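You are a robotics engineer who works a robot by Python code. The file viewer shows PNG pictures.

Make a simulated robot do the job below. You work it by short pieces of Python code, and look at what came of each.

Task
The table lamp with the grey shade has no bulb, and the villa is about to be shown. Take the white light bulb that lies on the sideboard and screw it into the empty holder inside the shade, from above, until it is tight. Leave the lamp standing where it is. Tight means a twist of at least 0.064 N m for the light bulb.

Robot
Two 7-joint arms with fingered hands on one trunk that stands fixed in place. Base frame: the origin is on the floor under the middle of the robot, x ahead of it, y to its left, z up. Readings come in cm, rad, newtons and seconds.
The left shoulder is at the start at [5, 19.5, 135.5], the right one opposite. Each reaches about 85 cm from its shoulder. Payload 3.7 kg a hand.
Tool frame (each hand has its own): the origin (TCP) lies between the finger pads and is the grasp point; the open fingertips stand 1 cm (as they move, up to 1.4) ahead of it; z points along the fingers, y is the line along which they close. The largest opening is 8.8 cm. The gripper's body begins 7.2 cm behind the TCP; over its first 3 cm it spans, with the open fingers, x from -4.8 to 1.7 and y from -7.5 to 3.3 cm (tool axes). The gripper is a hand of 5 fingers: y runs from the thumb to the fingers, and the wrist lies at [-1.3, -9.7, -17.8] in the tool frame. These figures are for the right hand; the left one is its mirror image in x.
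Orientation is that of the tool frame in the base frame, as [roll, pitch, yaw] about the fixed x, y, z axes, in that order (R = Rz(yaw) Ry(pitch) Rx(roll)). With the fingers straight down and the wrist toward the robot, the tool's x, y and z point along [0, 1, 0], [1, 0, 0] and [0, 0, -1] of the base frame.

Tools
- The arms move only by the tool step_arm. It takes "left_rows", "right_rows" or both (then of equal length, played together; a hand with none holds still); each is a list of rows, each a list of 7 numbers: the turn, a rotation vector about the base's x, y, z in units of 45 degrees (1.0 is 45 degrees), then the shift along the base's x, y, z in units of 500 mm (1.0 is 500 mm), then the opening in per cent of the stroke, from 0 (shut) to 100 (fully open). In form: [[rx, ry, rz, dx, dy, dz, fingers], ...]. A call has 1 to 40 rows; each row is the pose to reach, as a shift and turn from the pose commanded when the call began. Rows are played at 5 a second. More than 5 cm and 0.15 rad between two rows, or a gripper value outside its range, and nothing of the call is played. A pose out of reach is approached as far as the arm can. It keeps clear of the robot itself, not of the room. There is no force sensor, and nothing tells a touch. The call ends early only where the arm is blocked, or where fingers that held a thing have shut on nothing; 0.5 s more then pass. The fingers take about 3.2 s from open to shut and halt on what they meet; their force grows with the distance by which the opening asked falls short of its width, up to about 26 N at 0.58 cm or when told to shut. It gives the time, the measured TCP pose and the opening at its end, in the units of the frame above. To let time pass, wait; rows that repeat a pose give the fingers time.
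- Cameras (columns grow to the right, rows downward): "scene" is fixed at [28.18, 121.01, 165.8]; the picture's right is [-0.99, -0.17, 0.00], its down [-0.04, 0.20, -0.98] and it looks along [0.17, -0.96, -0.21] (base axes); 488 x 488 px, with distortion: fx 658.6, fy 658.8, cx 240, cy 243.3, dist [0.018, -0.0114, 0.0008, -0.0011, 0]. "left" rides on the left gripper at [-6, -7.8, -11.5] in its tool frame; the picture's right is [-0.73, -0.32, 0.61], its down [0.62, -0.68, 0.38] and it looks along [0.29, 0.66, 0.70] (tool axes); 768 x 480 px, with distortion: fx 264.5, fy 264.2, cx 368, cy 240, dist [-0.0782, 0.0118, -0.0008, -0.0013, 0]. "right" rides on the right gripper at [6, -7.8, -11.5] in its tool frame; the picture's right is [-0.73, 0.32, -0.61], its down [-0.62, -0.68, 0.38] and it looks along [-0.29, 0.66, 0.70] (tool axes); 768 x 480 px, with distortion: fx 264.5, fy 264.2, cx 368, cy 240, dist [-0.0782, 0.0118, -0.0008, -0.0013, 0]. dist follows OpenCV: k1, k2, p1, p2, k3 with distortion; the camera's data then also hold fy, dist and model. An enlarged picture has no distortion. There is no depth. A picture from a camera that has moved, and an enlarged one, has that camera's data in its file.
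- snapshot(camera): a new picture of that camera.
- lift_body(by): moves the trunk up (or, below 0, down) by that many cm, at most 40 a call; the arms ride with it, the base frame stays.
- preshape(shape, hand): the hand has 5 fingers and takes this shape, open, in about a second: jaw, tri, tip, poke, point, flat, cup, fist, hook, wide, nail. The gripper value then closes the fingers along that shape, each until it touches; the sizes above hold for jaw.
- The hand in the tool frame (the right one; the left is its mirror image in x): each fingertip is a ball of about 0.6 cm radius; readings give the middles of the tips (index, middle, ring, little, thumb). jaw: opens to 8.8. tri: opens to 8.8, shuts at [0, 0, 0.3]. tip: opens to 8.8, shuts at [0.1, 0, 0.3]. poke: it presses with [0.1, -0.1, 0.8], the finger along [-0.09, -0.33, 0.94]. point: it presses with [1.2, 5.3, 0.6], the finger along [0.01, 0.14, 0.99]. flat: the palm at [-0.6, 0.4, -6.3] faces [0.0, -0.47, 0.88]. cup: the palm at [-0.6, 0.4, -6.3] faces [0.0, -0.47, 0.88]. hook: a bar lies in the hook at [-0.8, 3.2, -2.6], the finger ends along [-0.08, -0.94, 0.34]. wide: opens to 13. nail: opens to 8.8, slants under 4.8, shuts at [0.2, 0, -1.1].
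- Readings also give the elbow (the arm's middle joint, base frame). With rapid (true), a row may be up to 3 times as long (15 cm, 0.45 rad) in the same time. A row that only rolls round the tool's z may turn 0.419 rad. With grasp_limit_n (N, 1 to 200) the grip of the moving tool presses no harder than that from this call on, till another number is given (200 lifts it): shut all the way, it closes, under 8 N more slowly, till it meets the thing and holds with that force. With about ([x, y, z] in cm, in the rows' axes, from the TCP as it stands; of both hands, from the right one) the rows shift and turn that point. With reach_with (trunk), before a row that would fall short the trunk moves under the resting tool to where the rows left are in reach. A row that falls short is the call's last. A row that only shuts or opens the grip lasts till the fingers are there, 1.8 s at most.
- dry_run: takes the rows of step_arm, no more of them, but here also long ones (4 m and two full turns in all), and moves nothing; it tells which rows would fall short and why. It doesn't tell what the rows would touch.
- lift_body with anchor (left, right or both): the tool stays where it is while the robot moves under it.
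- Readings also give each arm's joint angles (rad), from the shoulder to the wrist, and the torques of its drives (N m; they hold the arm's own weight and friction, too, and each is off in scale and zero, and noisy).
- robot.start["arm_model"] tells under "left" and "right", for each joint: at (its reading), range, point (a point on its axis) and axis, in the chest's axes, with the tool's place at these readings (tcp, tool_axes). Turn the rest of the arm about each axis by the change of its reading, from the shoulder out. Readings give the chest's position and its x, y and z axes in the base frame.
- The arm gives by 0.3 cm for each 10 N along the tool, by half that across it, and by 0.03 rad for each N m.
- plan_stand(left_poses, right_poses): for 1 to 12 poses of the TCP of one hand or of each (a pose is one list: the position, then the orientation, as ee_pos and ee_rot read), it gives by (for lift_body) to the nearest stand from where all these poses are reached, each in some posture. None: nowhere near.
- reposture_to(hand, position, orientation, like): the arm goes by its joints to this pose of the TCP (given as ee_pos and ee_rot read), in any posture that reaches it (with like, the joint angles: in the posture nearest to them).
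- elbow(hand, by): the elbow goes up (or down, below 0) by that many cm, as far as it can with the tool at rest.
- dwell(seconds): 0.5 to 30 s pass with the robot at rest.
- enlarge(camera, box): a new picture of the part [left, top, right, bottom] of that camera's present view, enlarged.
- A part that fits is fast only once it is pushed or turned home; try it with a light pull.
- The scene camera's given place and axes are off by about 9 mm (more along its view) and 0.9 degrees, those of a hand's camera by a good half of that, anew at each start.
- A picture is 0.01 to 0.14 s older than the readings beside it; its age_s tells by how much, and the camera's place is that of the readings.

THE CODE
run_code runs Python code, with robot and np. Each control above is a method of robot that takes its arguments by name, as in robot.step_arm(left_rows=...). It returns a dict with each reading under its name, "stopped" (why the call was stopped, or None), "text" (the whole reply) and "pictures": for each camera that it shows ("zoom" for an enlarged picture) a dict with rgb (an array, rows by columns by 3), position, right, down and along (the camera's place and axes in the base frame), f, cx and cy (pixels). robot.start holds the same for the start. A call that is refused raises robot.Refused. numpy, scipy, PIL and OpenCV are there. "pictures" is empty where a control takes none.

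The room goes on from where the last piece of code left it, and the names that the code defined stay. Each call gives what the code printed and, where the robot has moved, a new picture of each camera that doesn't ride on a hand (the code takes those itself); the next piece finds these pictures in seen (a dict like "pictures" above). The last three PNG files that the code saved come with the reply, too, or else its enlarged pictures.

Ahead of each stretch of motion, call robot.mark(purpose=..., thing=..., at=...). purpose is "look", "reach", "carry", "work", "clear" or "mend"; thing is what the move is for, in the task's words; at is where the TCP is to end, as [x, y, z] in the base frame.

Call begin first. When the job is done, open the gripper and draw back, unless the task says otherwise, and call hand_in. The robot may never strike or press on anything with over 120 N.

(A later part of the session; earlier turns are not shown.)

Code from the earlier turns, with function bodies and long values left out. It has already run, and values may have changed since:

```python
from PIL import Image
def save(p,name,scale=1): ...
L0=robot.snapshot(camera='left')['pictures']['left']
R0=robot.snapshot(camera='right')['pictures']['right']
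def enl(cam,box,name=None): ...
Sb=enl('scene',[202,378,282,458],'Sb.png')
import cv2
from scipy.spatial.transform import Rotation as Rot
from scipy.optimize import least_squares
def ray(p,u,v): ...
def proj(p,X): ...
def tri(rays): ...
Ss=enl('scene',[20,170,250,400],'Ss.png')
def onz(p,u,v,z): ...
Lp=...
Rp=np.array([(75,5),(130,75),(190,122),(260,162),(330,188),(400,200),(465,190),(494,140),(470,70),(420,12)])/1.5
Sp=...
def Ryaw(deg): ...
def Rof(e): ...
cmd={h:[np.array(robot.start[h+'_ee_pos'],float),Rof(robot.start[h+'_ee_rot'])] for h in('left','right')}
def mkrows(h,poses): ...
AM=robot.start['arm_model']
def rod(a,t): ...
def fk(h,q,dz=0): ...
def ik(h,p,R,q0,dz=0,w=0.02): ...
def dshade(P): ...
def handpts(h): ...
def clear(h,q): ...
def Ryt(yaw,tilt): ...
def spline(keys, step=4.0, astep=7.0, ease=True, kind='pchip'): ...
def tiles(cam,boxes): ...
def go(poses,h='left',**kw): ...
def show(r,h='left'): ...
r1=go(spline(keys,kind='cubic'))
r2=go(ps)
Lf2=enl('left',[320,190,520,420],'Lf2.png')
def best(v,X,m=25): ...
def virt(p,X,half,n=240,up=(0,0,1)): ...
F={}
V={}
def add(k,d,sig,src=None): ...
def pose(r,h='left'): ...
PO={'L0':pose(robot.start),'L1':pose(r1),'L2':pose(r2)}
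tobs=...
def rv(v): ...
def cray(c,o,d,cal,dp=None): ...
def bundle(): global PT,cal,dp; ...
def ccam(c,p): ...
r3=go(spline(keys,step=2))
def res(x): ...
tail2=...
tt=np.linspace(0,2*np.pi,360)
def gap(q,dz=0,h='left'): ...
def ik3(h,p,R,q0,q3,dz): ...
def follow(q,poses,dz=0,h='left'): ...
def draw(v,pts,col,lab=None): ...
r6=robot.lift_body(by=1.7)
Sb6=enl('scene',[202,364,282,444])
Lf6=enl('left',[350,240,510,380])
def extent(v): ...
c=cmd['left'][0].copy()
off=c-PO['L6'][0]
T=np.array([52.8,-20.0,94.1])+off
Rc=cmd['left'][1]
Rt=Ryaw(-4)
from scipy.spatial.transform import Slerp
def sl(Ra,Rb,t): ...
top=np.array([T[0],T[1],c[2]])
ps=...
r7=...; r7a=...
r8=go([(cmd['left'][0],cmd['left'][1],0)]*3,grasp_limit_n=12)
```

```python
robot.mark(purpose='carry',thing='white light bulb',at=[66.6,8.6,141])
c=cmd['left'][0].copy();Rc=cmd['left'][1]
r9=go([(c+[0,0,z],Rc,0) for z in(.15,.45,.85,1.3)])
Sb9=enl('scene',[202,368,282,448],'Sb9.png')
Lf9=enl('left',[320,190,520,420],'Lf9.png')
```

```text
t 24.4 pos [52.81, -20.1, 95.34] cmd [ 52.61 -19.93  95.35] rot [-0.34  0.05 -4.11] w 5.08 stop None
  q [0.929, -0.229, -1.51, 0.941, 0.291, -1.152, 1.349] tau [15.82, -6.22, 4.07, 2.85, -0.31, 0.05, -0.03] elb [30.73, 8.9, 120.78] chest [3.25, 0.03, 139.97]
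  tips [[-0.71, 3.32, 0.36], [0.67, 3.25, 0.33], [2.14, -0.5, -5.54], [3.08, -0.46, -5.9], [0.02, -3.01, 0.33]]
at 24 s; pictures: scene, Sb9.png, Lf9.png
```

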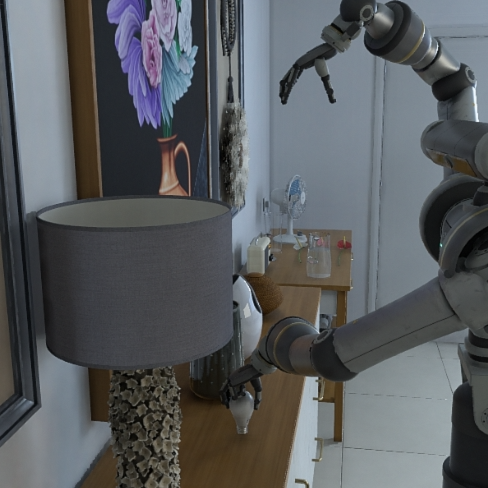

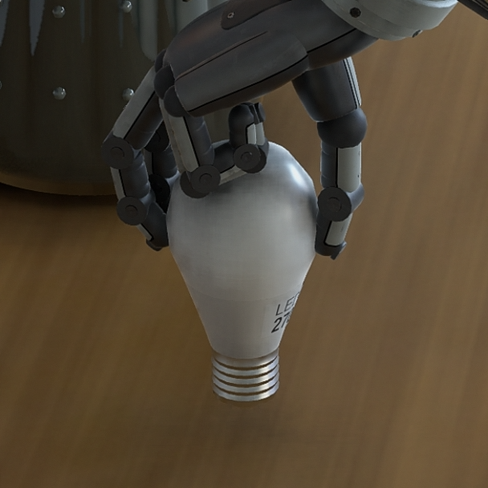

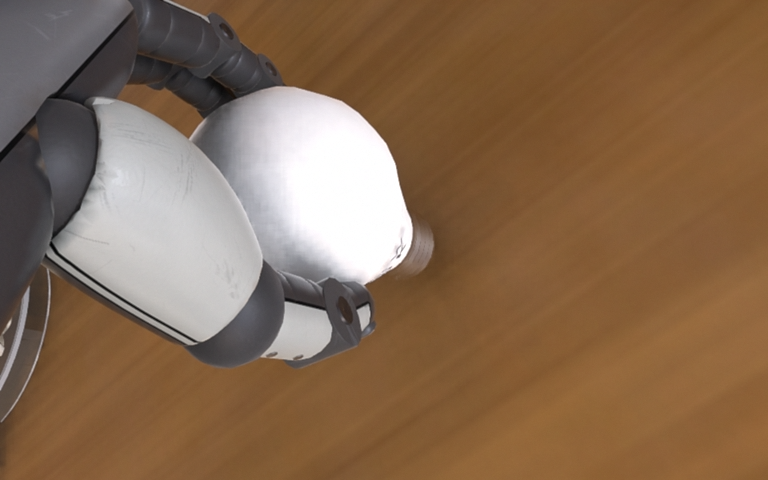

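```python
chest=[np.array(r9['chest position']),np.array(r9['chest axes']).T]
c=cmd['left'][0]
keys=[[*c,-4,0,0],[c[0]-.6,c[1]+.2,100,-5,0,0],[43,-15,113,-12,0,0],[38,-2,137,-8,0,0],[40,7,153.5,3,0,0],[48,8.5,157.7,10,0,0]]
ps=spline(keys,step=3.3)
d=robot.dry_run(left_rows=mkrows('left',ps+tail2))['text'].split('\n')[0];print(len(ps),d)
if 'every' in d:
    r10=go(ps)
    R10=robot.snapshot(camera='right')['pictures']['right'];save(R10,'R10.png',1.5)
    L10=robot.snapshot(camera='left')['pictures']['left'];save(L10,'L10.png',1.5)
    Lf10=enl('left',[320,190,520,420],'Lf10.png')
```

```text
26 every row is in reach
t 30.2 pos [48.05, 8.2, 157.78] cmd [ 48.    8.5 157.7] rot [-0.21 -0.23  9.87] w 5.02 stop None
  q [2.346, 0.506, -1.492, 1.555, 1.628, -1.798, 1.192] tau [13.05, -1.27, 4.57, -3.23, -0.45, 0.28, 0.11] elb [26.96, 32.99, 161.53] chest [3.24, 0.03, 139.94]
  tips [[-0.71, 3.32, 0.36], [0.67, 3.25, 0.33], [2.16, -0.34, -5.54], [3.08, -0.46, -5.9], [-0.15, -2.97, 0.24]]
at 30 s; pictures: scene, R10.png, L10.png, Lf10.png
```

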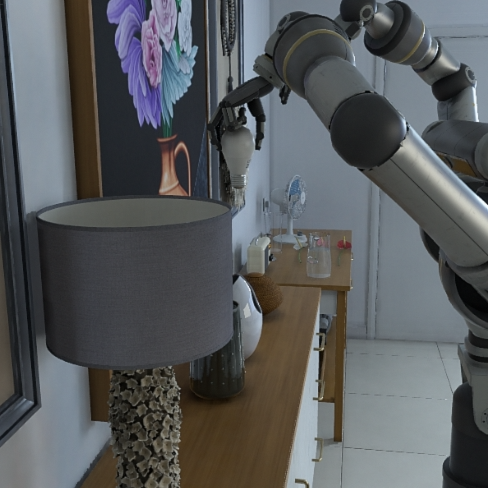

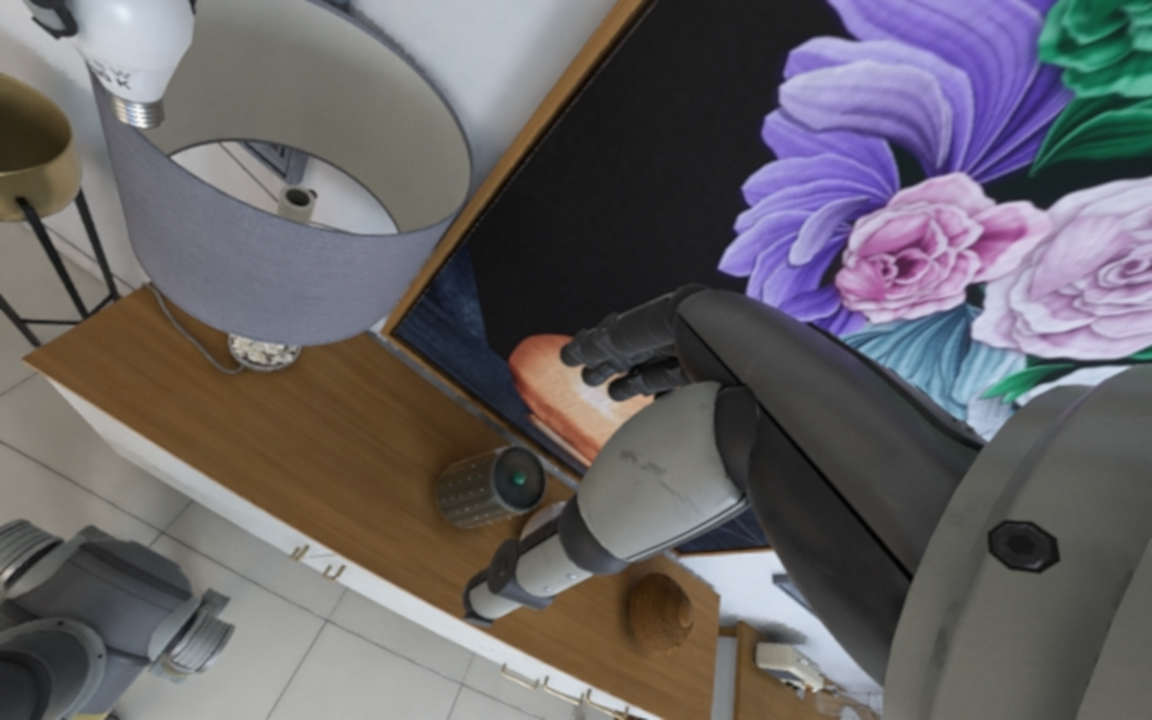

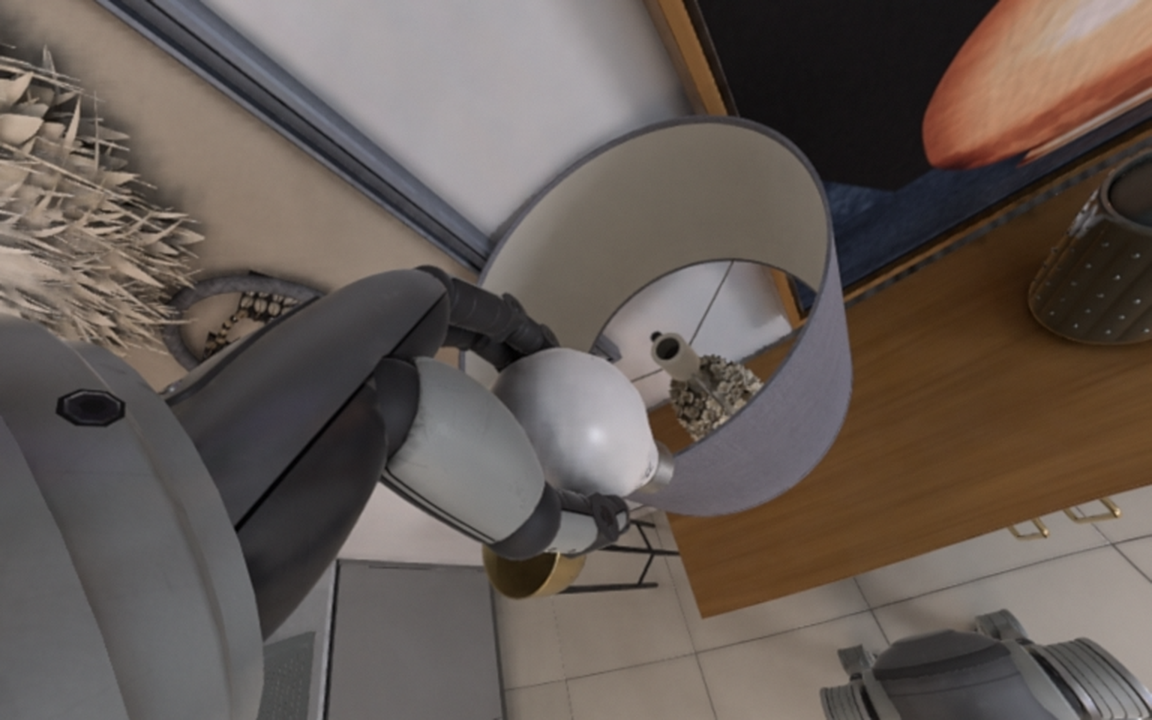

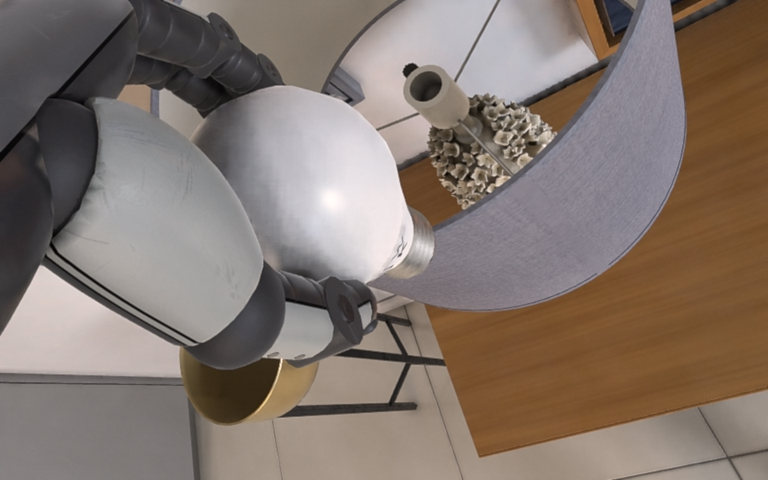

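```python
PO['L10']=pose(r10);PO['Rb']=pose(r10,'right')
def cray(c,o,d,cal,dp=None):
    if c[0]=='L':
        P,R=PO[c];o=o+R@cal['L'][:3];d=R@rv(cal['L'][3:])@R.T@d
    else:
        o=o+cal[c[0]][:3];d=rv(cal[c[0]][3:])@d
    if dp is not None and c in dp:
        P,R=PO[c];Q=rv(dp[c][3:]);o=P+dp[c][:3]+Q@(o-P);d=Q@d
    return o,d
def look(cam,c,X,half,n=400,full=None):
    # enlarged picture round the point X, re-aimed at it (uncorrected camera data)
    full=full or robot.snapshot(camera=cam)['pictures'][cam]
    fc=ccam(c,full);X=np.array(X,float)
    u=proj(fc,X+half*1.05*np.array([[a,b,d] for a in(-1,1) for b in(-1,1) for d in(-1,1)]))
    hh,ww=full['rgb'].shape[:2];lo=u.min(0);hi=u.max(0);m=(lo+hi)/2;s=np.maximum((hi-lo)/2,20)
    box=[int(max(0,m[0]-s[0])),int(max(0,m[1]-s[1])),int(min(ww,m[0]+s[0])),int(min(hh,m[1]+s[1]))]
    p=enl(cam,box);uv=proj(ccam(c,p),X)[0];o,d=ray(p,*uv)
    return virt(p,o+d*np.linalg.norm(X-fc['position']),half,n)
P,R=PO['L10']
V['h','L10']=look('left','L10',PT['holder'],3,300);V['h','Rb']=look('right','Rb',PT['holder'],3,300)
V['t1','Rb']=look('right','Rb',PT['tile1'],5,300);V['t3','L10']=look('left','L10',PT['tile3'],5,300)
V['s','Rb']=look('right','Rb',PT['sA'],5,300);V['s','L10']=look('left','L10',PT['sA'],5,300)
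V['t3','Rb']=look('right','Rb',PT['tile3'],5,300);V['t1','L10']=look('left','L10',PT['tile1'],5,300)
def mos(rows,name): Image.fromarray(np.vstack([np.hstack([(V[k] if isinstance(k,tuple) else k)['rgb'] for k in r]) for r in rows])).save(name)
mos([[('h','L10'),('s','L10'),('t1','L10'),('t3','L10')],[('h','Rb'),('s','Rb'),('t1','Rb'),('t3','Rb')]],'M.png')
X=P+R@[0,0,2.5]
V['ih','S']=look('scene','S',X,6,600);V['ih','Rb']=look('right','Rb',P+R@[0,0,4],5,600);V['ih','L10']=look('left','L10',X,5,600)
mos([[('ih','S'),('ih','Rb')]],'M2.png');mos([[('ih','L10')]],'M3.png')
```

```text
at 30 s; pictures: M.png, M2.png, M3.png
```

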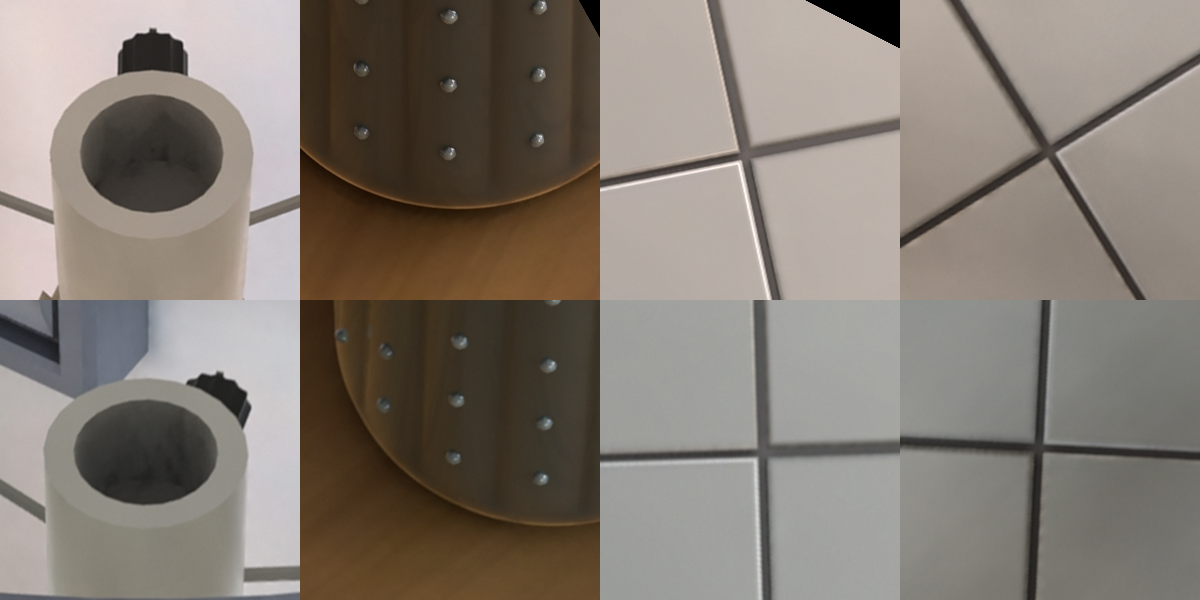

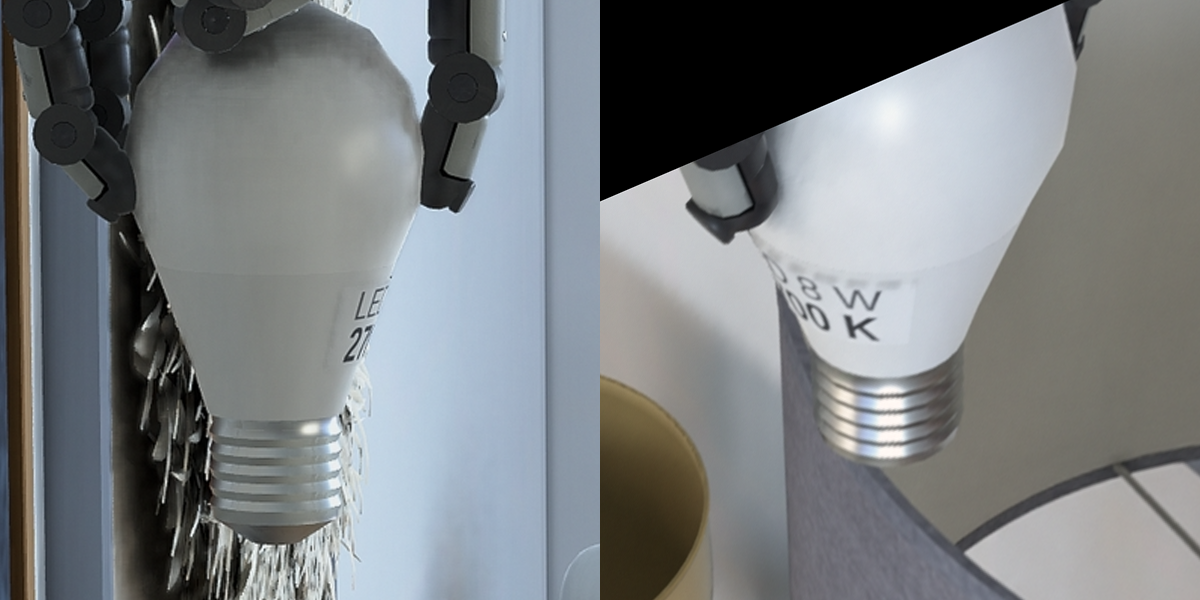

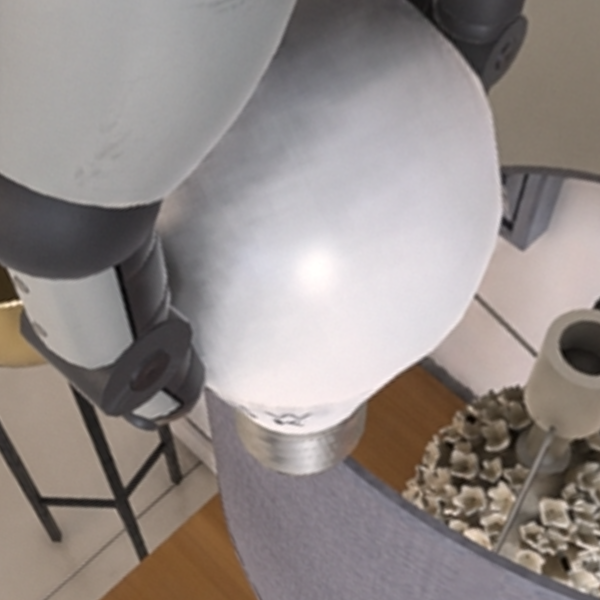

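```python
add('holder',dict(L10=(151.5,153),Rb=(146,152)),.03,'h')
add('sA',dict(L10=(149,153),Rb=(154,157)),.06,'s');add('sB',dict(L10=(237,140),Rb=(242,179)),.06,'s');add('sC',dict(L10=(62,132),Rb=(84,106)),.06,'s')
add('tile1',dict(L10=(144,154),Rb=(163,152)),.1,'t1');add('tile3',dict(L10=(147,151),Rb=(140,147)),.1,'t3')
add('cap10',dict(S=(276,415),Rb=(289.5,329.5),L10=(301.5,377)),.07,'ih')
ft=np.array(r10['left_fingertips'])
tobs+=[('L10',ft[4],'S',V['ih','S'],446,182,.15),('L10',ft[1],'S',V['ih','S'],110,186,.15),('L10',ft[4],'Rb',V['ih','Rb'],140,195,.15)]
bundle()
def tpose(c): return PO[c][0]+dp[c][:3],rv(dp[c][3:])@PO[c][1]
P,R=tpose('L10');capT=R.T@(PT['cap10']-P);print('cap top in tool',capT)
def circ(X,ax,r,n=40):
    a=np.cross(ax,[1,0,0]);a/=np.linalg.norm(a);b=np.cross(ax,a);t=np.linspace(0,2*np.pi,n,endpoint=False)
    return X+r*(np.outer(np.cos(t),a)+np.outer(np.sin(t),b))
# ball centre: scene ray + silhouette tangents in the hand camera
def fb(X):
    o,d=ray(ccam('S',V['ih','S']),275.5,146);r=list(np.cross(X-o,d))
    for uv in[(502,205),(490,105),(440,28),(487,265)]:
        o,d=ray(ccam('L10',V['ih','L10']),*uv);r.append(np.linalg.norm(np.cross(X-o,d))-3.02)
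    o,d=ray(ccam('Rb',V['ih','Rb']),476,62);r.append(np.linalg.norm(np.cross(X-o,d))-3.02)
    return r
s=least_squares(fb,P);ballT=R.T@(s.x-P);print('ball in tool',ballT,s.fun)
ims=[]
for c in('S','Rb','L10'):
    v=ccam(c,V['ih',c]);v['rgb']=v['rgb'].copy()
    ax=PT['cap10']-s.x;ax/=np.linalg.norm(ax)
    draw(v,circ(PT['cap10'],ax,1.31),(255,0,0));draw(v,circ(PT['cap10']+2*ax,ax,1.3),(0,255,0));draw(v,circ(s.x,ax,3),(0,0,255));ims.append(v)
mos([ims],'M.png')
```

```text
chi2 44.07629851140354
L [ 0.63  0.29 -0.06] [-0.09 -0.02 -0.1 ] +- [0.08 0.08 0.09]
R [ 0.41 -0.03 -0.27] [-0.  -0.3  0.1] +- [0.15 0.16 0.13]
S [ 0.16 -0.45  0.21] [ 0.7  -0.46 -0.04] +- [0.37 0.4  0.31]
L0 [-0.    0.02 -0.03] [ 0.02 -0.   -0.05]
L1 [-0.06 -0.03 -0.02] [-0.01 -0.02  0.02]
L2 [ 0.    0.02 -0.01] [-0.02 -0.01  0.07]
L6 [ 0.  0. -0.] [ 0.  0. -0.]
L3 [-0.  0. -0.] [-0.  0.  0.]
L10 [0.01 0.01 0.08] [-0.02  0.01 -0.06]
Rb [ 0.1  -0.05 -0.03] [-0.02 -0.11  0.07]
ball [ 52.96 -20.09  94.27] +- [0.11 0.11 0.12]
cap10 [ 48.2    8.18 152.9 ] +- [0.1  0.12 0.11]
cord [62.27 31.32 87.06] +- [0.23 0.23 0.31]
corner [41.39 30.93 86.43] +- [0.32 0.55 1.41]
frame [80.81 -9.89 98.89] +- [0.26 0.14 0.24]
holder [ 66.84   8.58 131.13] +- [0.14 0.1  0.17]
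knob [ 63.47 -45.31 111.5 ] +- [0.45 0.58 0.77]
sA [ 61.15 -38.52  91.92] +- [0.13 0.14 0.14]
sB [ 58.66 -40.22  92.05] +- [0.13 0.14 0.15]
sC [ 64.08 -37.88  92.09] +- [0.14 0.14 0.14]
tile1 [ 30.7  -51.99  -0.05] +- [0.24 0.27 0.19]
tile2 [  30.61 -112.06    0.06] +- [0.32 0.41 0.2 ]
tile3 [30.93  8.34  0.01] +- [0.28 0.24 0.2 ]
[0.28 0.52 0.18 0.58 0.73 0.68 0.68 1.31 0.67 0.84 0.76 0.21 0.63 0.59 0.95 0.83 0.4  0.09 0.64 0.24 0.12 0.57 0.33 0.3  0.25 0.48 0.67 0.35 0.34 0.14 0.19
 0.41 0.11 0.11 0.15 0.15 0.15 0.31 0.46 0.16 0.29 0.36 0.21 0.68 0.45 0.48 0.6  0.83 0.15 0.69 0.21 0.66 0.48 1.   1.95 0.42 0.63 0.6  0.09 0.3  0.48 2.
 1.11 1.36]
cap top in tool [-0.03  0.11  4.96]
ball in tool [ 0.19  0.09 -0.41] [-0.04 -0.01  0.04 -0.   -0.03 -0.06  0.02  0.02]
at 30 s; pictures: M.png
```

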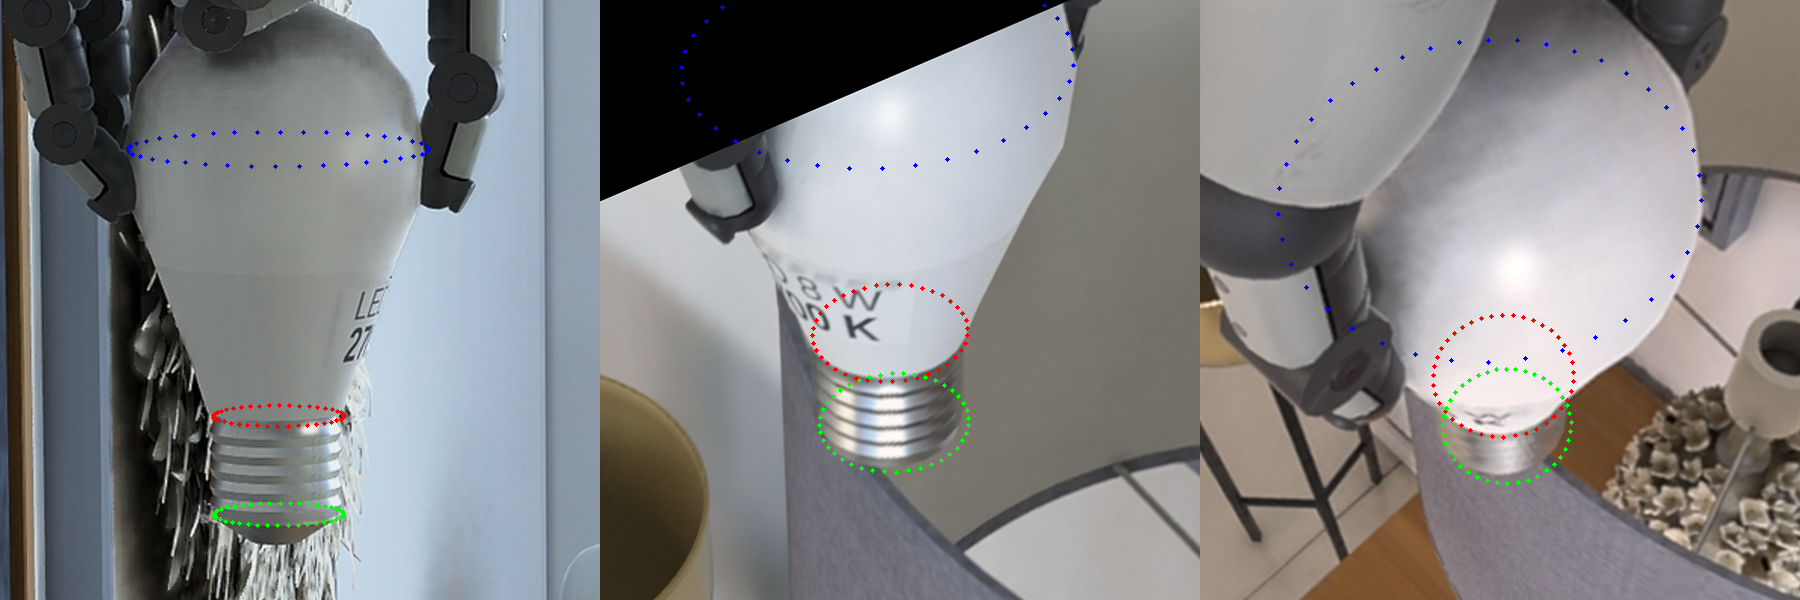

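```python
Lp10=np.array([(505,228),(560,168),(630,128),(700,116),(770,128),(815,172),(833,240),(822,300),(790,362),(745,412),(700,445)])/1.5
Rp10=np.array([(105,100),(150,146),(200,182),(260,210),(330,231),(400,236),(445,223),(473,175),(455,112),(410,55),(350,13)])/1.5
def res(x):
    r=[]
    for p,P in ((ccam('L0',L0),Lp),(ccam('R',R0),Rp),(ccam('S',Ss),Sp),(ccam('L10',L10),Lp10),(ccam('Rb',R10),Rp10)):
        t=np.linspace(0,2*np.pi,3000)
        C=np.stack([x[0]+x[3]*np.cos(t),x[1]+x[3]*np.sin(t),x[2]+0*t],1)
        q=proj(p,C)
        for uv in P: r.append(np.min(np.linalg.norm(q-uv,axis=1))/p['f']*np.linalg.norm(x[:3]-p['position']))
    return np.array(r)
s=least_squares(res,[66.6,8.6,146.5,17],diff_step=1e-3);print(s.x,np.abs(s.fun).mean())
RIM=np.stack([s.x[0]+s.x[3]*np.cos(tt),s.x[1]+s.x[3]*np.sin(tt),s.x[2]+0*tt],1)
r11=robot.elbow(hand='left',by=9);show(r11)
Hh=PT['holder'].copy();axT=np.array([0.05,0.1,0])
off=np.array([-0.12,0.2,0.0])
def tcp_at(yaw,z): 
    p=Hh-Ryaw(yaw)@axT+off;p[2]=z+off[2];return p
c=cmd['left'][0]
keys=[[*c,10,0,0],[55,8.6,157,18,0,0],[63,8.6,150.5,38,0,0],[*tcp_at(58,142),58,0,0]]
ps=spline(keys,step=2.8)
tail3=[(tcp_at(y,z),Ryaw(y),0) for y,z in((65,139.5),(65,137.5),(0,137.3),(-70,137))]
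d=robot.dry_run(left_rows=mkrows('left',ps+tail3))['text'].split('\n')[0];print(len(ps),d)
print('min-norm prediction',follow(r11['left_joint angles'],ps)[-1])
if 'every' in d and r11['stopped'] is None:
    r12=go(ps);print('gap',gap(r12['left_joint angles']))
    R12=robot.snapshot(camera='right')['pictures']['right'];save(R12,'R12.png',1.5)
    Lf12=enl('left',[320,190,520,420],'Lf12.png')
```

```text
[ 66.85   8.6  146.58  17.22] 0.13207996328696203
t 31.9 pos [48.07, 8.39, 157.81] cmd [ 48.    8.5 157.7] rot [-0.22 -0.11  9.87] w 4.99 stop None
  q [2.88, 0.337, -2.297, 1.55, 2.18, -1.278, 1.009] tau [9.63, 0.04, 3.07, -5.48, -0.41, 0.2, 0.11] elb [15.62, 28.41, 170.14] chest [3.27, 0.05, 139.92]
  tips [[-0.71, 3.32, 0.36], [0.67, 3.25, 0.33], [2.16, -0.34, -5.54], [3.08, -0.46, -5.9], [-0.08, -3.0, 0.24]]
12 every row is in reach
min-norm prediction [ 2.24 -0.1  -2.54  0.77  2.09 -1.5   1.54]
t 34.7 pos [66.74, 8.62, 142.04] cmd [ 66.71   8.67 142.  ] rot [-0.11 -0.3  57.94] w 4.95 stop None
  q [2.128, 0.007, -2.135, 0.77, 1.682, -1.655, 1.588] tau [19.26, 1.84, 2.81, -4.19, -0.37, -0.09, -0.02] elb [34.48, 17.38, 156.24] chest [3.24, 0.03, 139.91]
  tips [[-0.71, 3.32, 0.36], [0.67, 3.25, 0.33], [2.16, -0.34, -5.54], [3.08, -0.46, -5.9], [-0.08, -3.0, 0.24]]
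gap 6.518306101484666
at 35 s; pictures: scene, R12.png, Lf12.png
```

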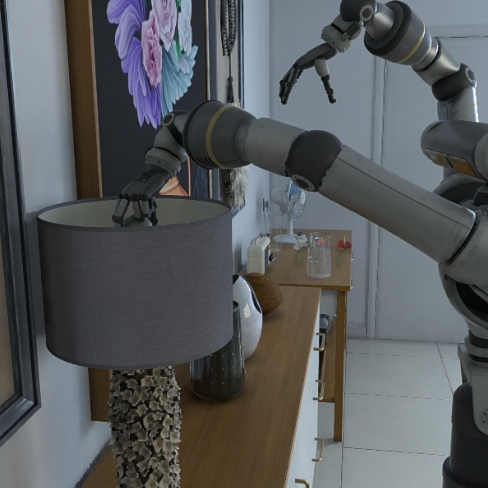

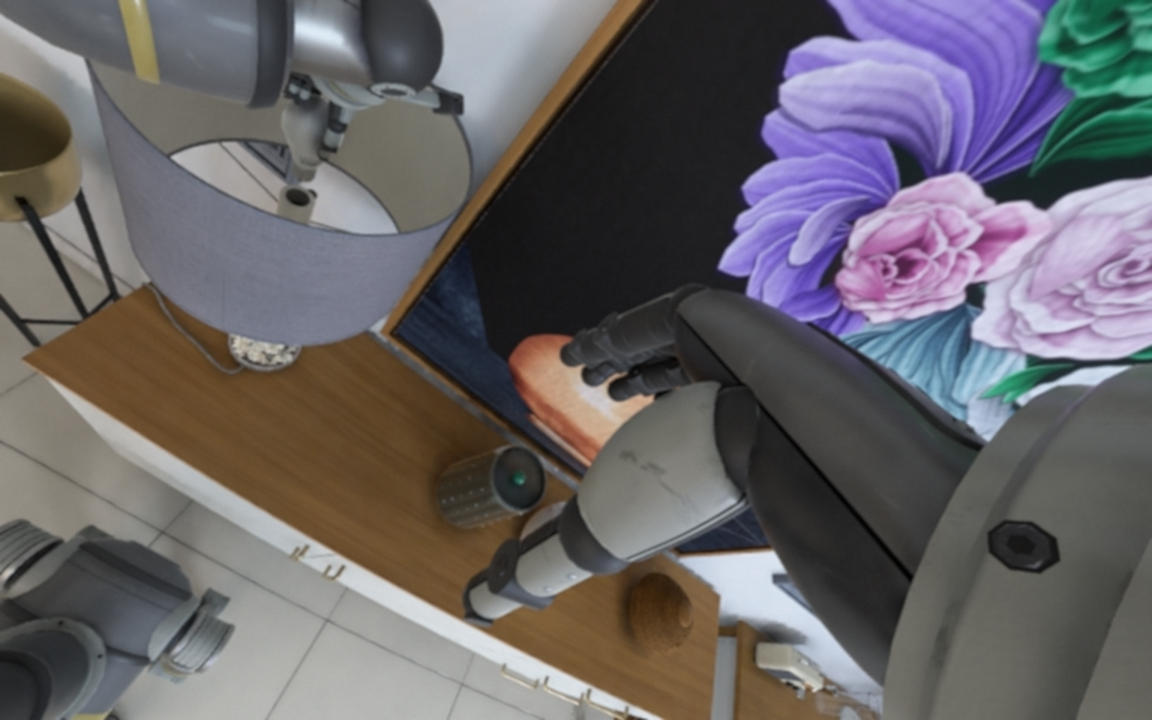

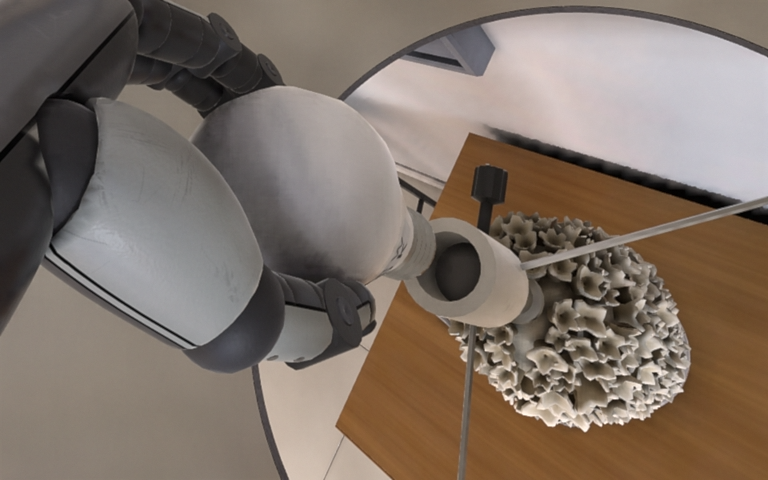

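```python
ps12=ps
PO['L12']=pose(r12);dp['L12']=np.zeros(6)
V['a','L12']=look('left','L12',Hh+[0,0,2],3.5,700);V['a','Rb']=look('right','Rb',Hh+[0,0,3],4.5,700)
mos([[('a','L12'),('a','Rb')]],'M0.png')
P,R=tpose('L12');ims=[]
for c in('L12','Rb'):
    v=ccam(c,V['a',c]);v['rgb']=v['rgb'].copy()
    draw(v,circ(Hh,[0,0,1],1.42),(255,0,0));draw(v,circ(Hh,[0,0,1],2.02),(255,0,0))
    draw(v,circ(P+R@(axT+[0,0,4.96]),[0,0,1],1.28),(0,255,0));draw(v,circ(P+R@(axT+[0,0,6.96]),[0,0,1],1.28),(0,255,0));ims.append(v)
mos([ims],'M.png')
def follow2(q,poses,m,k,dz=0,h='left',frac=False):
    out=[];q=np.array(q,float);rg=np.array(AM[h]['range']);mm=m*(rg[:,1]-rg[:,0]) if frac else m
    for p,R,g in poses:
        for it in range(6):
            P,Q,pts,ax=fk(h,q,dz);e=np.r_[np.array(p)-P,30*Rot.from_matrix(R@Q.T).as_rotvec()]
            J=np.vstack([np.cross(ax,P-pts).T,30*ax.T]);Jp=J.T@np.linalg.inv(J@J.T+.05*np.eye(6));dq=Jp@e
            if it<3: dq+=(np.eye(7)-Jp@J)@(k*(np.maximum(rg[:,0]+mm-q,0)-np.maximum(q-rg[:,1]+mm,0)))
            dq*=min(1,.2/max(1e-9,np.abs(dq).max()));q=np.clip(q+dq,rg[:,0],rg[:,1])
        out.append(q.copy())
    return out
segs=[(r1,spline([[42,-3,109,-20,6,100],[48.5,-15,107,-7,2,100],[51.8,-20.1,103.3,0,0,100]],kind='cubic'),r2,-4.4),
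(r2,spline([[51.8,-20.1,103.3,0,0,100],[52.9,-20.1,94.7,0,0,100]],step=2),r3,-4.4),
(r8,[(np.array([52.82,-20.07,94+z]),Ryaw(-4),0) for z in(.15,.45,.85,1.3)],r9,0),
(r9,spline([[52.8,-20.1,95.3,-4,0,0],[52.2,-19.9,100,-5,0,0],[43,-15,113,-12,0,0],[38,-2,137,-8,0,0],[40,7,153.5,3,0,0],[48,8.3,157.7,10,0,0]],step=3.3),r10,0),
(r11,ps12,r12,0)]
for frac,ms in((False,(.25,.3,.35,.45,.6)),(True,(.075,.1,.15))):
 for m in ms:
  for k in(.1,.3,1):
    print(frac,m,k,np.array([follow2(a['left_joint angles'],p,m,k,dz,frac=frac)[-1][2]-b['left_joint angles'][2] for a,p,b,dz in segs]))
```

```text
Traceback (most recent call last):
  File "code34", line 9, in <module>
    draw(v,circ(Hh,[0,0,1],1.42),(255,0,0));draw(v,circ(Hh,[0,0,1],2.02),(255,0,0))
           ~~~~^^^^^^^^^^^^^^^^^
  File "code32", line 12, in circ
    a=np.cross(ax,[1,0,0]);a/=np.linalg.norm(a);b=np.cross(ax,a);t=np.linspace(0,2*np.pi,n,endpoint=False)
                           ^^^^^^^^^^^^^^^^^^^^
numpy._core._exceptions._UFuncOutputCastingError: Cannot cast ufunc 'divide' output from dtype('float64') to dtype('int64') with casting rule 'same_kind'
at 35 s; pictures: M0.png
```

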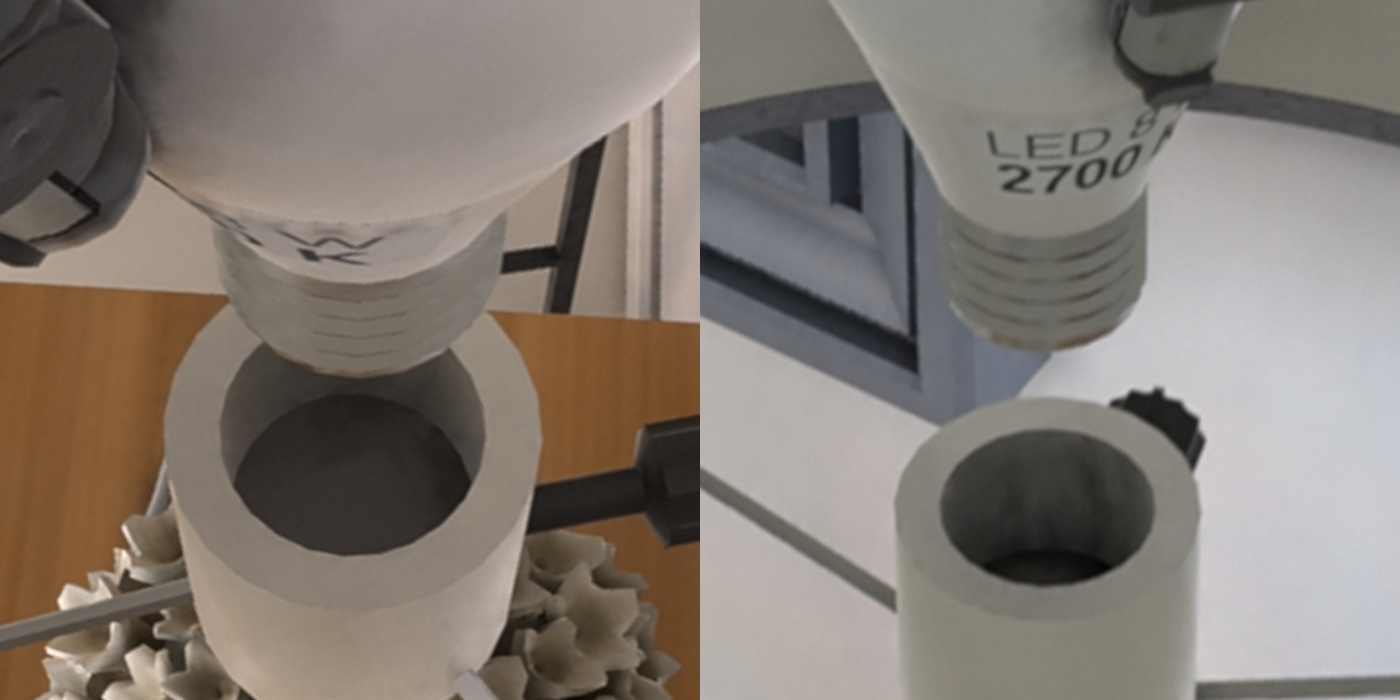

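```python
def vline(items):
    A=[];b=[]
    for c,p,u,v in items:
        o,d=ray(ccam(c,p),u,v);n=np.array([-d[1],d[0]]);n/=np.linalg.norm(n);A.append(n);b.append(n@o[:2])
    return np.linalg.solve(A,b)
cp=vline([('L12',V['a','L12'],361,260),('Rb',V['a','Rb'],345,275)]);hp=vline([('L12',V['a','L12'],352.5,432),('Rb',V['a','Rb'],347.5,507)])
print(cp,hp,cp-hp)
print('cap top',tri([ray(ccam('L12',V['a','L12']),361,155),ray(ccam('Rb',V['a','Rb']),344,166)]),'holder',tri([ray(ccam('L12',V['a','L12']),352.5,432),ray(ccam('Rb',V['a','Rb']),347.5,507)]))
def follow2(q,poses,m,k,dz=0,h='left',frac=False):
    out=[];q=np.array(q,float);rg=np.array(AM[h]['range']);mm=m*(rg[:,1]-rg[:,0]) if frac else m
    for p,R,g in poses:
        for it in range(6):
            P,Q,pts,ax=fk(h,q,dz);e=np.r_[np.array(p)-P,30*Rot.from_matrix(R@Q.T).as_rotvec()]
            J=np.vstack([np.cross(ax,P-pts).T,30*ax.T]);Jp=J.T@np.linalg.inv(J@J.T+.05*np.eye(6));dq=Jp@e
            if it<3: dq+=(np.eye(7)-Jp@J)@(k*(np.maximum(rg[:,0]+mm-q,0)-np.maximum(q-rg[:,1]+mm,0)))
            dq*=min(1,.2/max(1e-9,np.abs(dq).max()));q=np.clip(q+dq,rg[:,0],rg[:,1])
        out.append(q.copy())
    return out
segs=[(r1,spline([[42,-3,109,-20,6,100],[48.5,-15,107,-7,2,100],[51.8,-20.1,103.3,0,0,100]],kind='cubic'),r2,-4.4),
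(r2,spline([[51.8,-20.1,103.3,0,0,100],[52.9,-20.1,94.7,0,0,100]],step=2),r3,-4.4),
(r8,[(np.array([52.82,-20.07,94+z]),Ryaw(-4),0) for z in(.15,.45,.85,1.3)],r9,0),
(r9,spline([[52.8,-20.1,95.3,-4,0,0],[52.2,-19.9,100,-5,0,0],[43,-15,113,-12,0,0],[38,-2,137,-8,0,0],[40,7,153.5,3,0,0],[48,8.3,157.7,10,0,0]],step=3.3),r10,0),
(r11,ps12,r12,0)]
for frac,ms in((False,(.25,.3,.35,.45,.6)),(True,(.075,.1,.15))):
 for m in ms:
  for k in(.1,.3,1):
    print(frac,m,k,np.array([follow2(a['left_joint angles'],p,m,k,dz,frac=frac)[-1][2]-b['left_joint angles'][2] for a,p,b,dz in segs]))
```

```text
[66.94  8.72] [66.87  8.62] [0.06 0.1 ]
cap top (array([ 66.93,   8.66, 137.16]), [0.08, 0.08]) holder (array([ 66.87,   8.57, 131.11]), [0.05, 0.05])
False 0.25 0.1 [ 0.28  0.04  0.06  0.22 -0.33]
False 0.25 0.3 [ 0.27  0.03  0.06  0.05 -0.23]
False 0.25 1 [ 0.22  0.02  0.04 -0.06 -0.19]
False 0.3 0.1 [ 0.27  0.03  0.06  0.2  -0.29]
False 0.3 0.3 [ 0.24  0.03  0.05 -0.01 -0.18]
False 0.3 1 [ 0.16  0.01  0.03 -0.14 -0.14]
False 0.35 0.1 [ 0.26  0.03  0.06  0.19 -0.25]
False 0.35 0.3 [ 0.22  0.02  0.05 -0.07 -0.13]
False 0.35 1 [ 0.09 -0.01  0.02 -0.21 -0.09]
False 0.45 0.1 [ 0.24  0.03  0.06  0.14 -0.15]
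False 0.45 0.3 [ 0.15  0.01  0.04 -0.21 -0.04]
False 0.45 1 [-0.05 -0.02 -0.   -0.3  -0.01]
False 0.6 0.1 [ 0.19  0.02  0.05  0.02 -0.04]
False 0.6 0.3 [ 0.02 -0.01  0.03 -0.26  0.05]
False 0.6 1 [-0.21 -0.04 -0.02 -0.3   0.08]
True 0.075 0.1 [ 0.28  0.04  0.06  0.2  -0.22]
True 0.075 0.3 [ 0.25  0.04  0.06 -0.01 -0.09]
True 0.075 1 [ 0.19  0.03  0.05 -0.14 -0.05]
True 0.1 0.1 [ 0.26  0.03  0.06  0.17 -0.11]
True 0.1 0.3 [ 0.2   0.03  0.05 -0.14  0.02]
True 0.1 1 [ 0.05  0.01  0.03 -0.29  0.05]
True 0.15 0.1 [0.22 0.02 0.06 0.02 0.06]
True 0.15 0.3 [ 0.06 -0.    0.04 -0.25  0.17]
True 0.15 1 [-0.23 -0.04  0.   -0.28  0.2 ]
at 35 s; pictures: none, as the robot has not moved
```

```python
off=off-np.array([0.06,0.1,0])
Hh=np.array([66.85,8.59,131.12]);off=off-np.r_[(Hh-PT['holder'])[:2],0]
c=cmd['left'][0]
robot.mark(purpose='carry',thing='white light bulb',at=[66.85,8.5,137.5])
r13=go(spline([[*c,58,0,0],[*tcp_at(67,139.5),67,0,0],[*tcp_at(68,138.3),68,0,0]],step=1,astep=4))
nv=[12]
def check(r,name='M.png',zl=1.2):
    nv[0]+=1;c='L%d'%nv[0];PO[c]=pose(r);dp[c]=np.zeros(6)
    a=look('left',c,Hh+[0,0,zl],3.5,700);b=look('right','Rb',Hh+[0,0,3],4.5,700,full=R12)
    V['chk',nv[0]]=(c,a,b);mos([[a,b]],name);print('check',nv[0],'gap %.1f'%gap(r['left_joint angles']))
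check(r13)
Lf13=enl('left',[320,190,520,420],'Lf13.png')
Sg13=enl('scene',[110,90,270,250],'Sg13.png')
```

```text
t 36.4 pos [66.72, 8.51, 138.32] cmd [ 66.67   8.57 138.3 ] rot [-0.06 -0.23 67.56] w 4.95 stop None
  q [2.025, -0.016, -2.059, 0.721, 1.587, -1.751, 1.745] tau [20.47, 1.89, 3.06, -3.23, -0.44, -0.01, 0.13] elb [35.6, 16.34, 153.02] chest [3.26, -0.13, 139.94]
  tips [[-0.71, 3.32, 0.36], [0.67, 3.25, 0.33], [2.16, -0.34, -5.54], [3.08, -0.46, -5.9], [-0.08, -3.0, 0.24]]
check 13 gap 3.3
at 36 s; pictures: scene, M.png, Lf13.png, Sg13.png
```

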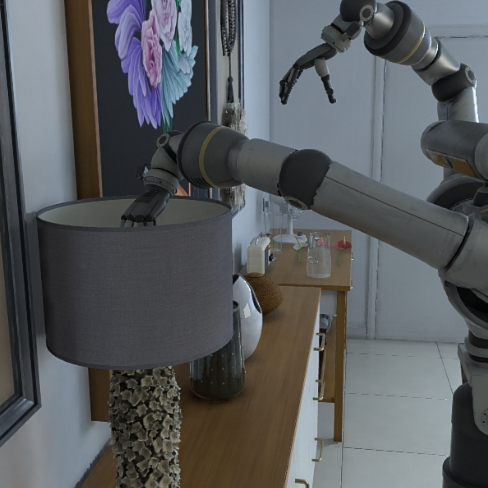

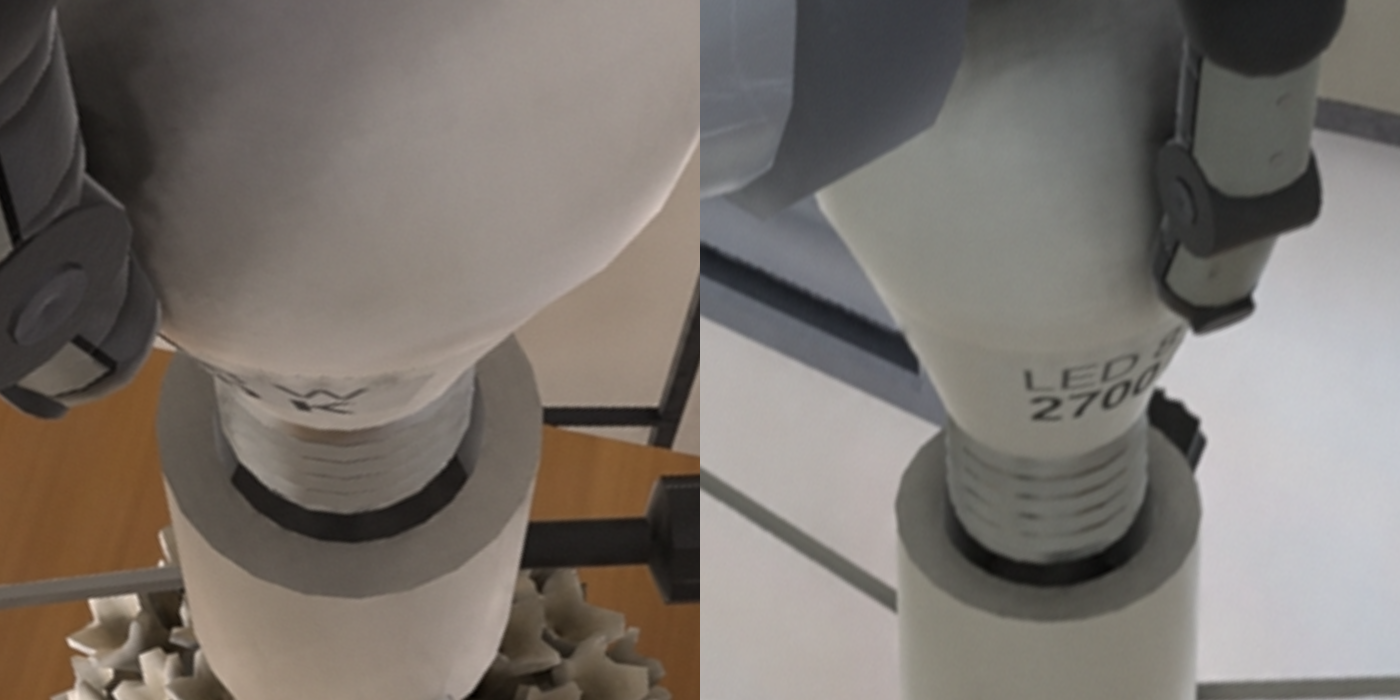

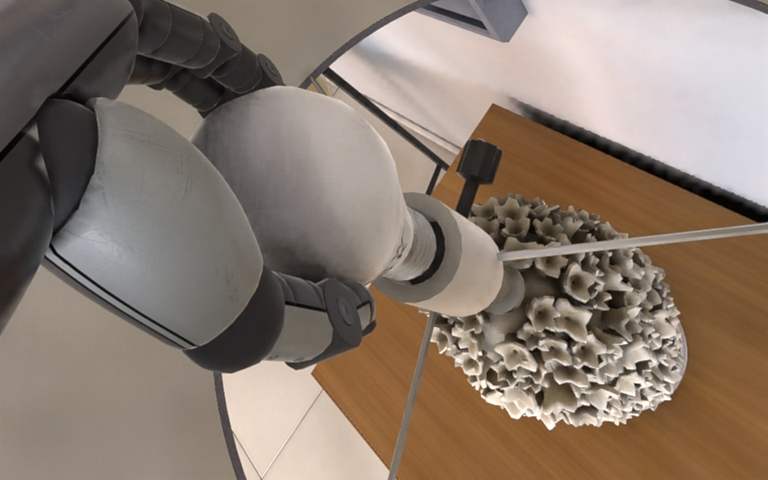

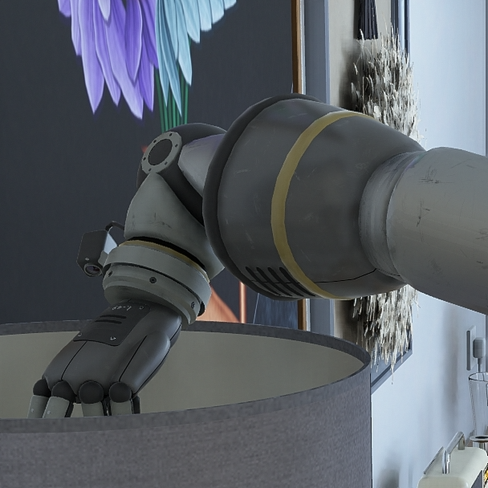

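```python
ps13=spline([[66.74,8.62,142,58,0,0],[66.72,8.5,139.5,67,0,0],[66.72,8.5,138.3,68,0,0]],step=1,astep=4)
segs2=segs+[(r12,ps13,r13,0),(r7a,[(np.array([52.8,-20.07,99.8-5.8*t]),Ryaw(-4),0) for t in(.2,.4,.65,.88,1)],r7,0)]
rg=np.array(AM['left']['range']);mid=rg.mean(1);half=(rg[:,1]-rg[:,0])/2
def follow3(q,poses,par,dz=0,h='left'):
    mode,n,k,k0=par;out=[];q=np.array(q,float)
    for p,R,g in poses:
        for it in range(4):
            P,Q,pts,ax=fk(h,q,dz);e=np.r_[np.array(p)-P,30*Rot.from_matrix(R@Q.T).as_rotvec()]
            J=np.vstack([np.cross(ax,P-pts).T,30*ax.T]);Jp=J.T@np.linalg.inv(J@J.T+.01*np.eye(6));dq=Jp@e
            x=(q-mid)/half
            if mode==0: gr=-k*np.sign(x)*np.abs(x)**(n-1)/half-k0*x/half
            else: gr=k*(np.maximum(rg[:,0]+n-q,0)-np.maximum(q-rg[:,1]+n,0))-k0*(q-mid)
            if it<2: dq+=(np.eye(7)-Jp@J)@gr
            dq*=min(1,.4/max(1e-9,np.abs(dq).max()));q=np.clip(q+dq,rg[:,0],rg[:,1])
        out.append(q.copy())
    return out
def fitik():
    global pars;pars=[]
    for mode,x0 in((0,[8,.3,.003]),(1,[.4,1,.003])):
        s=least_squares(lambda x:[follow3(a['left_joint angles'],p,(mode,*x),dz)[-1][2]-b['left_joint angles'][2] for a,p,b,dz in segs2],x0,x_scale=np.abs(x0),max_nfev=25)
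        print(mode,s.x.round(4).tolist(),s.fun.round(3).tolist());pars.append((mode,*s.x))
fitik()
for par in pars:
  for q3 in(-2.05,-2.45):
    q,e=ik3('left',np.array([66.8,8.55,137.1]),Ryaw(68),np.array(r13['left_joint angles']),q3,0)
    ys=list(np.linspace(68,-40,9))[1:]+list(np.linspace(-40,68,7))[1:]
    qq=follow3(q,[([66.8,8.55,137.1],Ryaw(y),0) for y in ys],par)
    print(q3,np.array([gap(x) for x in qq]).round(1),qq[7][2],qq[-1][2])
```

```text
0 [2.7562, 0.5024, -0.3257] [0.08, -0.084, 0.018, -0.04, 0.027, 0.004, 0.082]
1 [0.2653, 7.79, 0.0051] [0.121, 0.005, -0.01, -0.092, 0.0, -0.024, -0.055]
-2.05 [2.6 2.7 2.6 2.3 2.  1.6 1.2 0.7 1.3 1.8 2.2 2.4 2.3 2.2] -1.6277750182965887 -1.9881396000449825
-2.45 [3.9 3.9 3.7 3.4 2.9 2.5 1.9 1.2 1.9 2.4 2.7 3.  2.8 2.5] -1.7441567877338813 -2.0788192985199525
-2.05 [2.6 2.6 2.5 2.2 1.9 1.5 1.1 0.6 1.2 1.6 1.9 2.  2.  2.2] -1.598362153365746 -1.9972123205069665
-2.45 [2.8 2.8 2.7 2.4 2.1 1.7 1.2 0.7 1.3 1.8 2.1 2.2 2.2 2.2] -1.62782393142971 -2.0120976582164922
at 36 s; pictures: none, as the robot has not moved
```

```python
Lref=enl('left',[370,270,470,350])
r14=go([(tcp_at(68,z),Ryaw(68),0) for z in(138.1,137.85,137.6,137.4)])
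check(r14)
def inhand(name='D.png'):
    p=enl('left',[370,270,470,350])
    a=cv2.cvtColor(Lref['rgb'].astype(np.uint8),cv2.COLOR_RGB2GRAY);b=cv2.cvtColor(p['rgb'].astype(np.uint8),cv2.COLOR_RGB2GRAY)
    Image.fromarray(np.dstack([a,b,b])).save(name);return p
inhand();print(r14['text'])
```

```text
t 37.4 pos [66.73, 8.46, 137.44] cmd [ 66.67   8.57 137.4 ] rot [-0.06 -0.23 67.56] w 4.95 stop None
  q [2.016, -0.005, -2.058, 0.747, 1.58, -1.74, 1.768] tau [19.96, 1.94, 3.02, -3.44, -0.45, -0.06, 0.09] elb [35.88, 16.78, 152.61] chest [3.26, -0.12, 139.94]
  tips [[-0.71, 3.32, 0.36], [0.67, 3.25, 0.33], [2.16, -0.34, -5.54], [3.08, -0.46, -5.9], [-0.08, -3.0, 0.24]]
check 14 gap 2.7
time_s: 37.4
left_ee_pos: [66.73, 8.46, 137.44]
left_ee_rot: [3.139, 0.003, 2.75]
left_gripper_width: 4.95
left_shape: tri
left_fingertips: [[-0.71, 3.32, 0.36], [0.67, 3.25, 0.33], [2.16, -0.34, -5.54], [3.08, -0.46, -5.9], [-0.08, -3.0, 0.24]]
left_joint angles: [2.016, -0.005, -2.058, 0.747, 1.58, -1.74, 1.768]
left_joint torques: [19.96, 1.94, 3.02, -3.44, -0.45, -0.06, 0.09]
left_elbow: [35.88, 16.78, 152.61]
right_ee_pos: [38.43, -19.86, 165.06]
right_ee_rot: [3.142, -0.003, 1.569]
right_gripper_width: 8.76
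right_shape: jaw
right_fingertips: [[0.42, 4.88, 0.14], [-0.92, 5.01, 0.31], [-2.3, 5.03, -0.04], [-3.6, 4.78, -1.64], [-0.07, -5.03, 0.14]]
right_joint angles: [0.009, 2.505, 0.798, 1.6, 2.271, -1.471, 0.639]
right_joint torques: [7.96, 3.87, 3.04, -4.78, -0.42, 0.26, 0.02]
right_elbow: [7.0, -37.69, 167.88]
left joints allow a turn about the tool's z of: [2.618, -0.175]
trunk travel left (down, up): [-41.6, 0.0]
chest position: [3.26, -0.12, 139.94]
chest axes: [[1.0, 0.0, -0.0071], [0.0, 1.0, 0.0], [0.0071, 0.0, 1.0]]
at 37 s; pictures: scene, M.png, D.png
```

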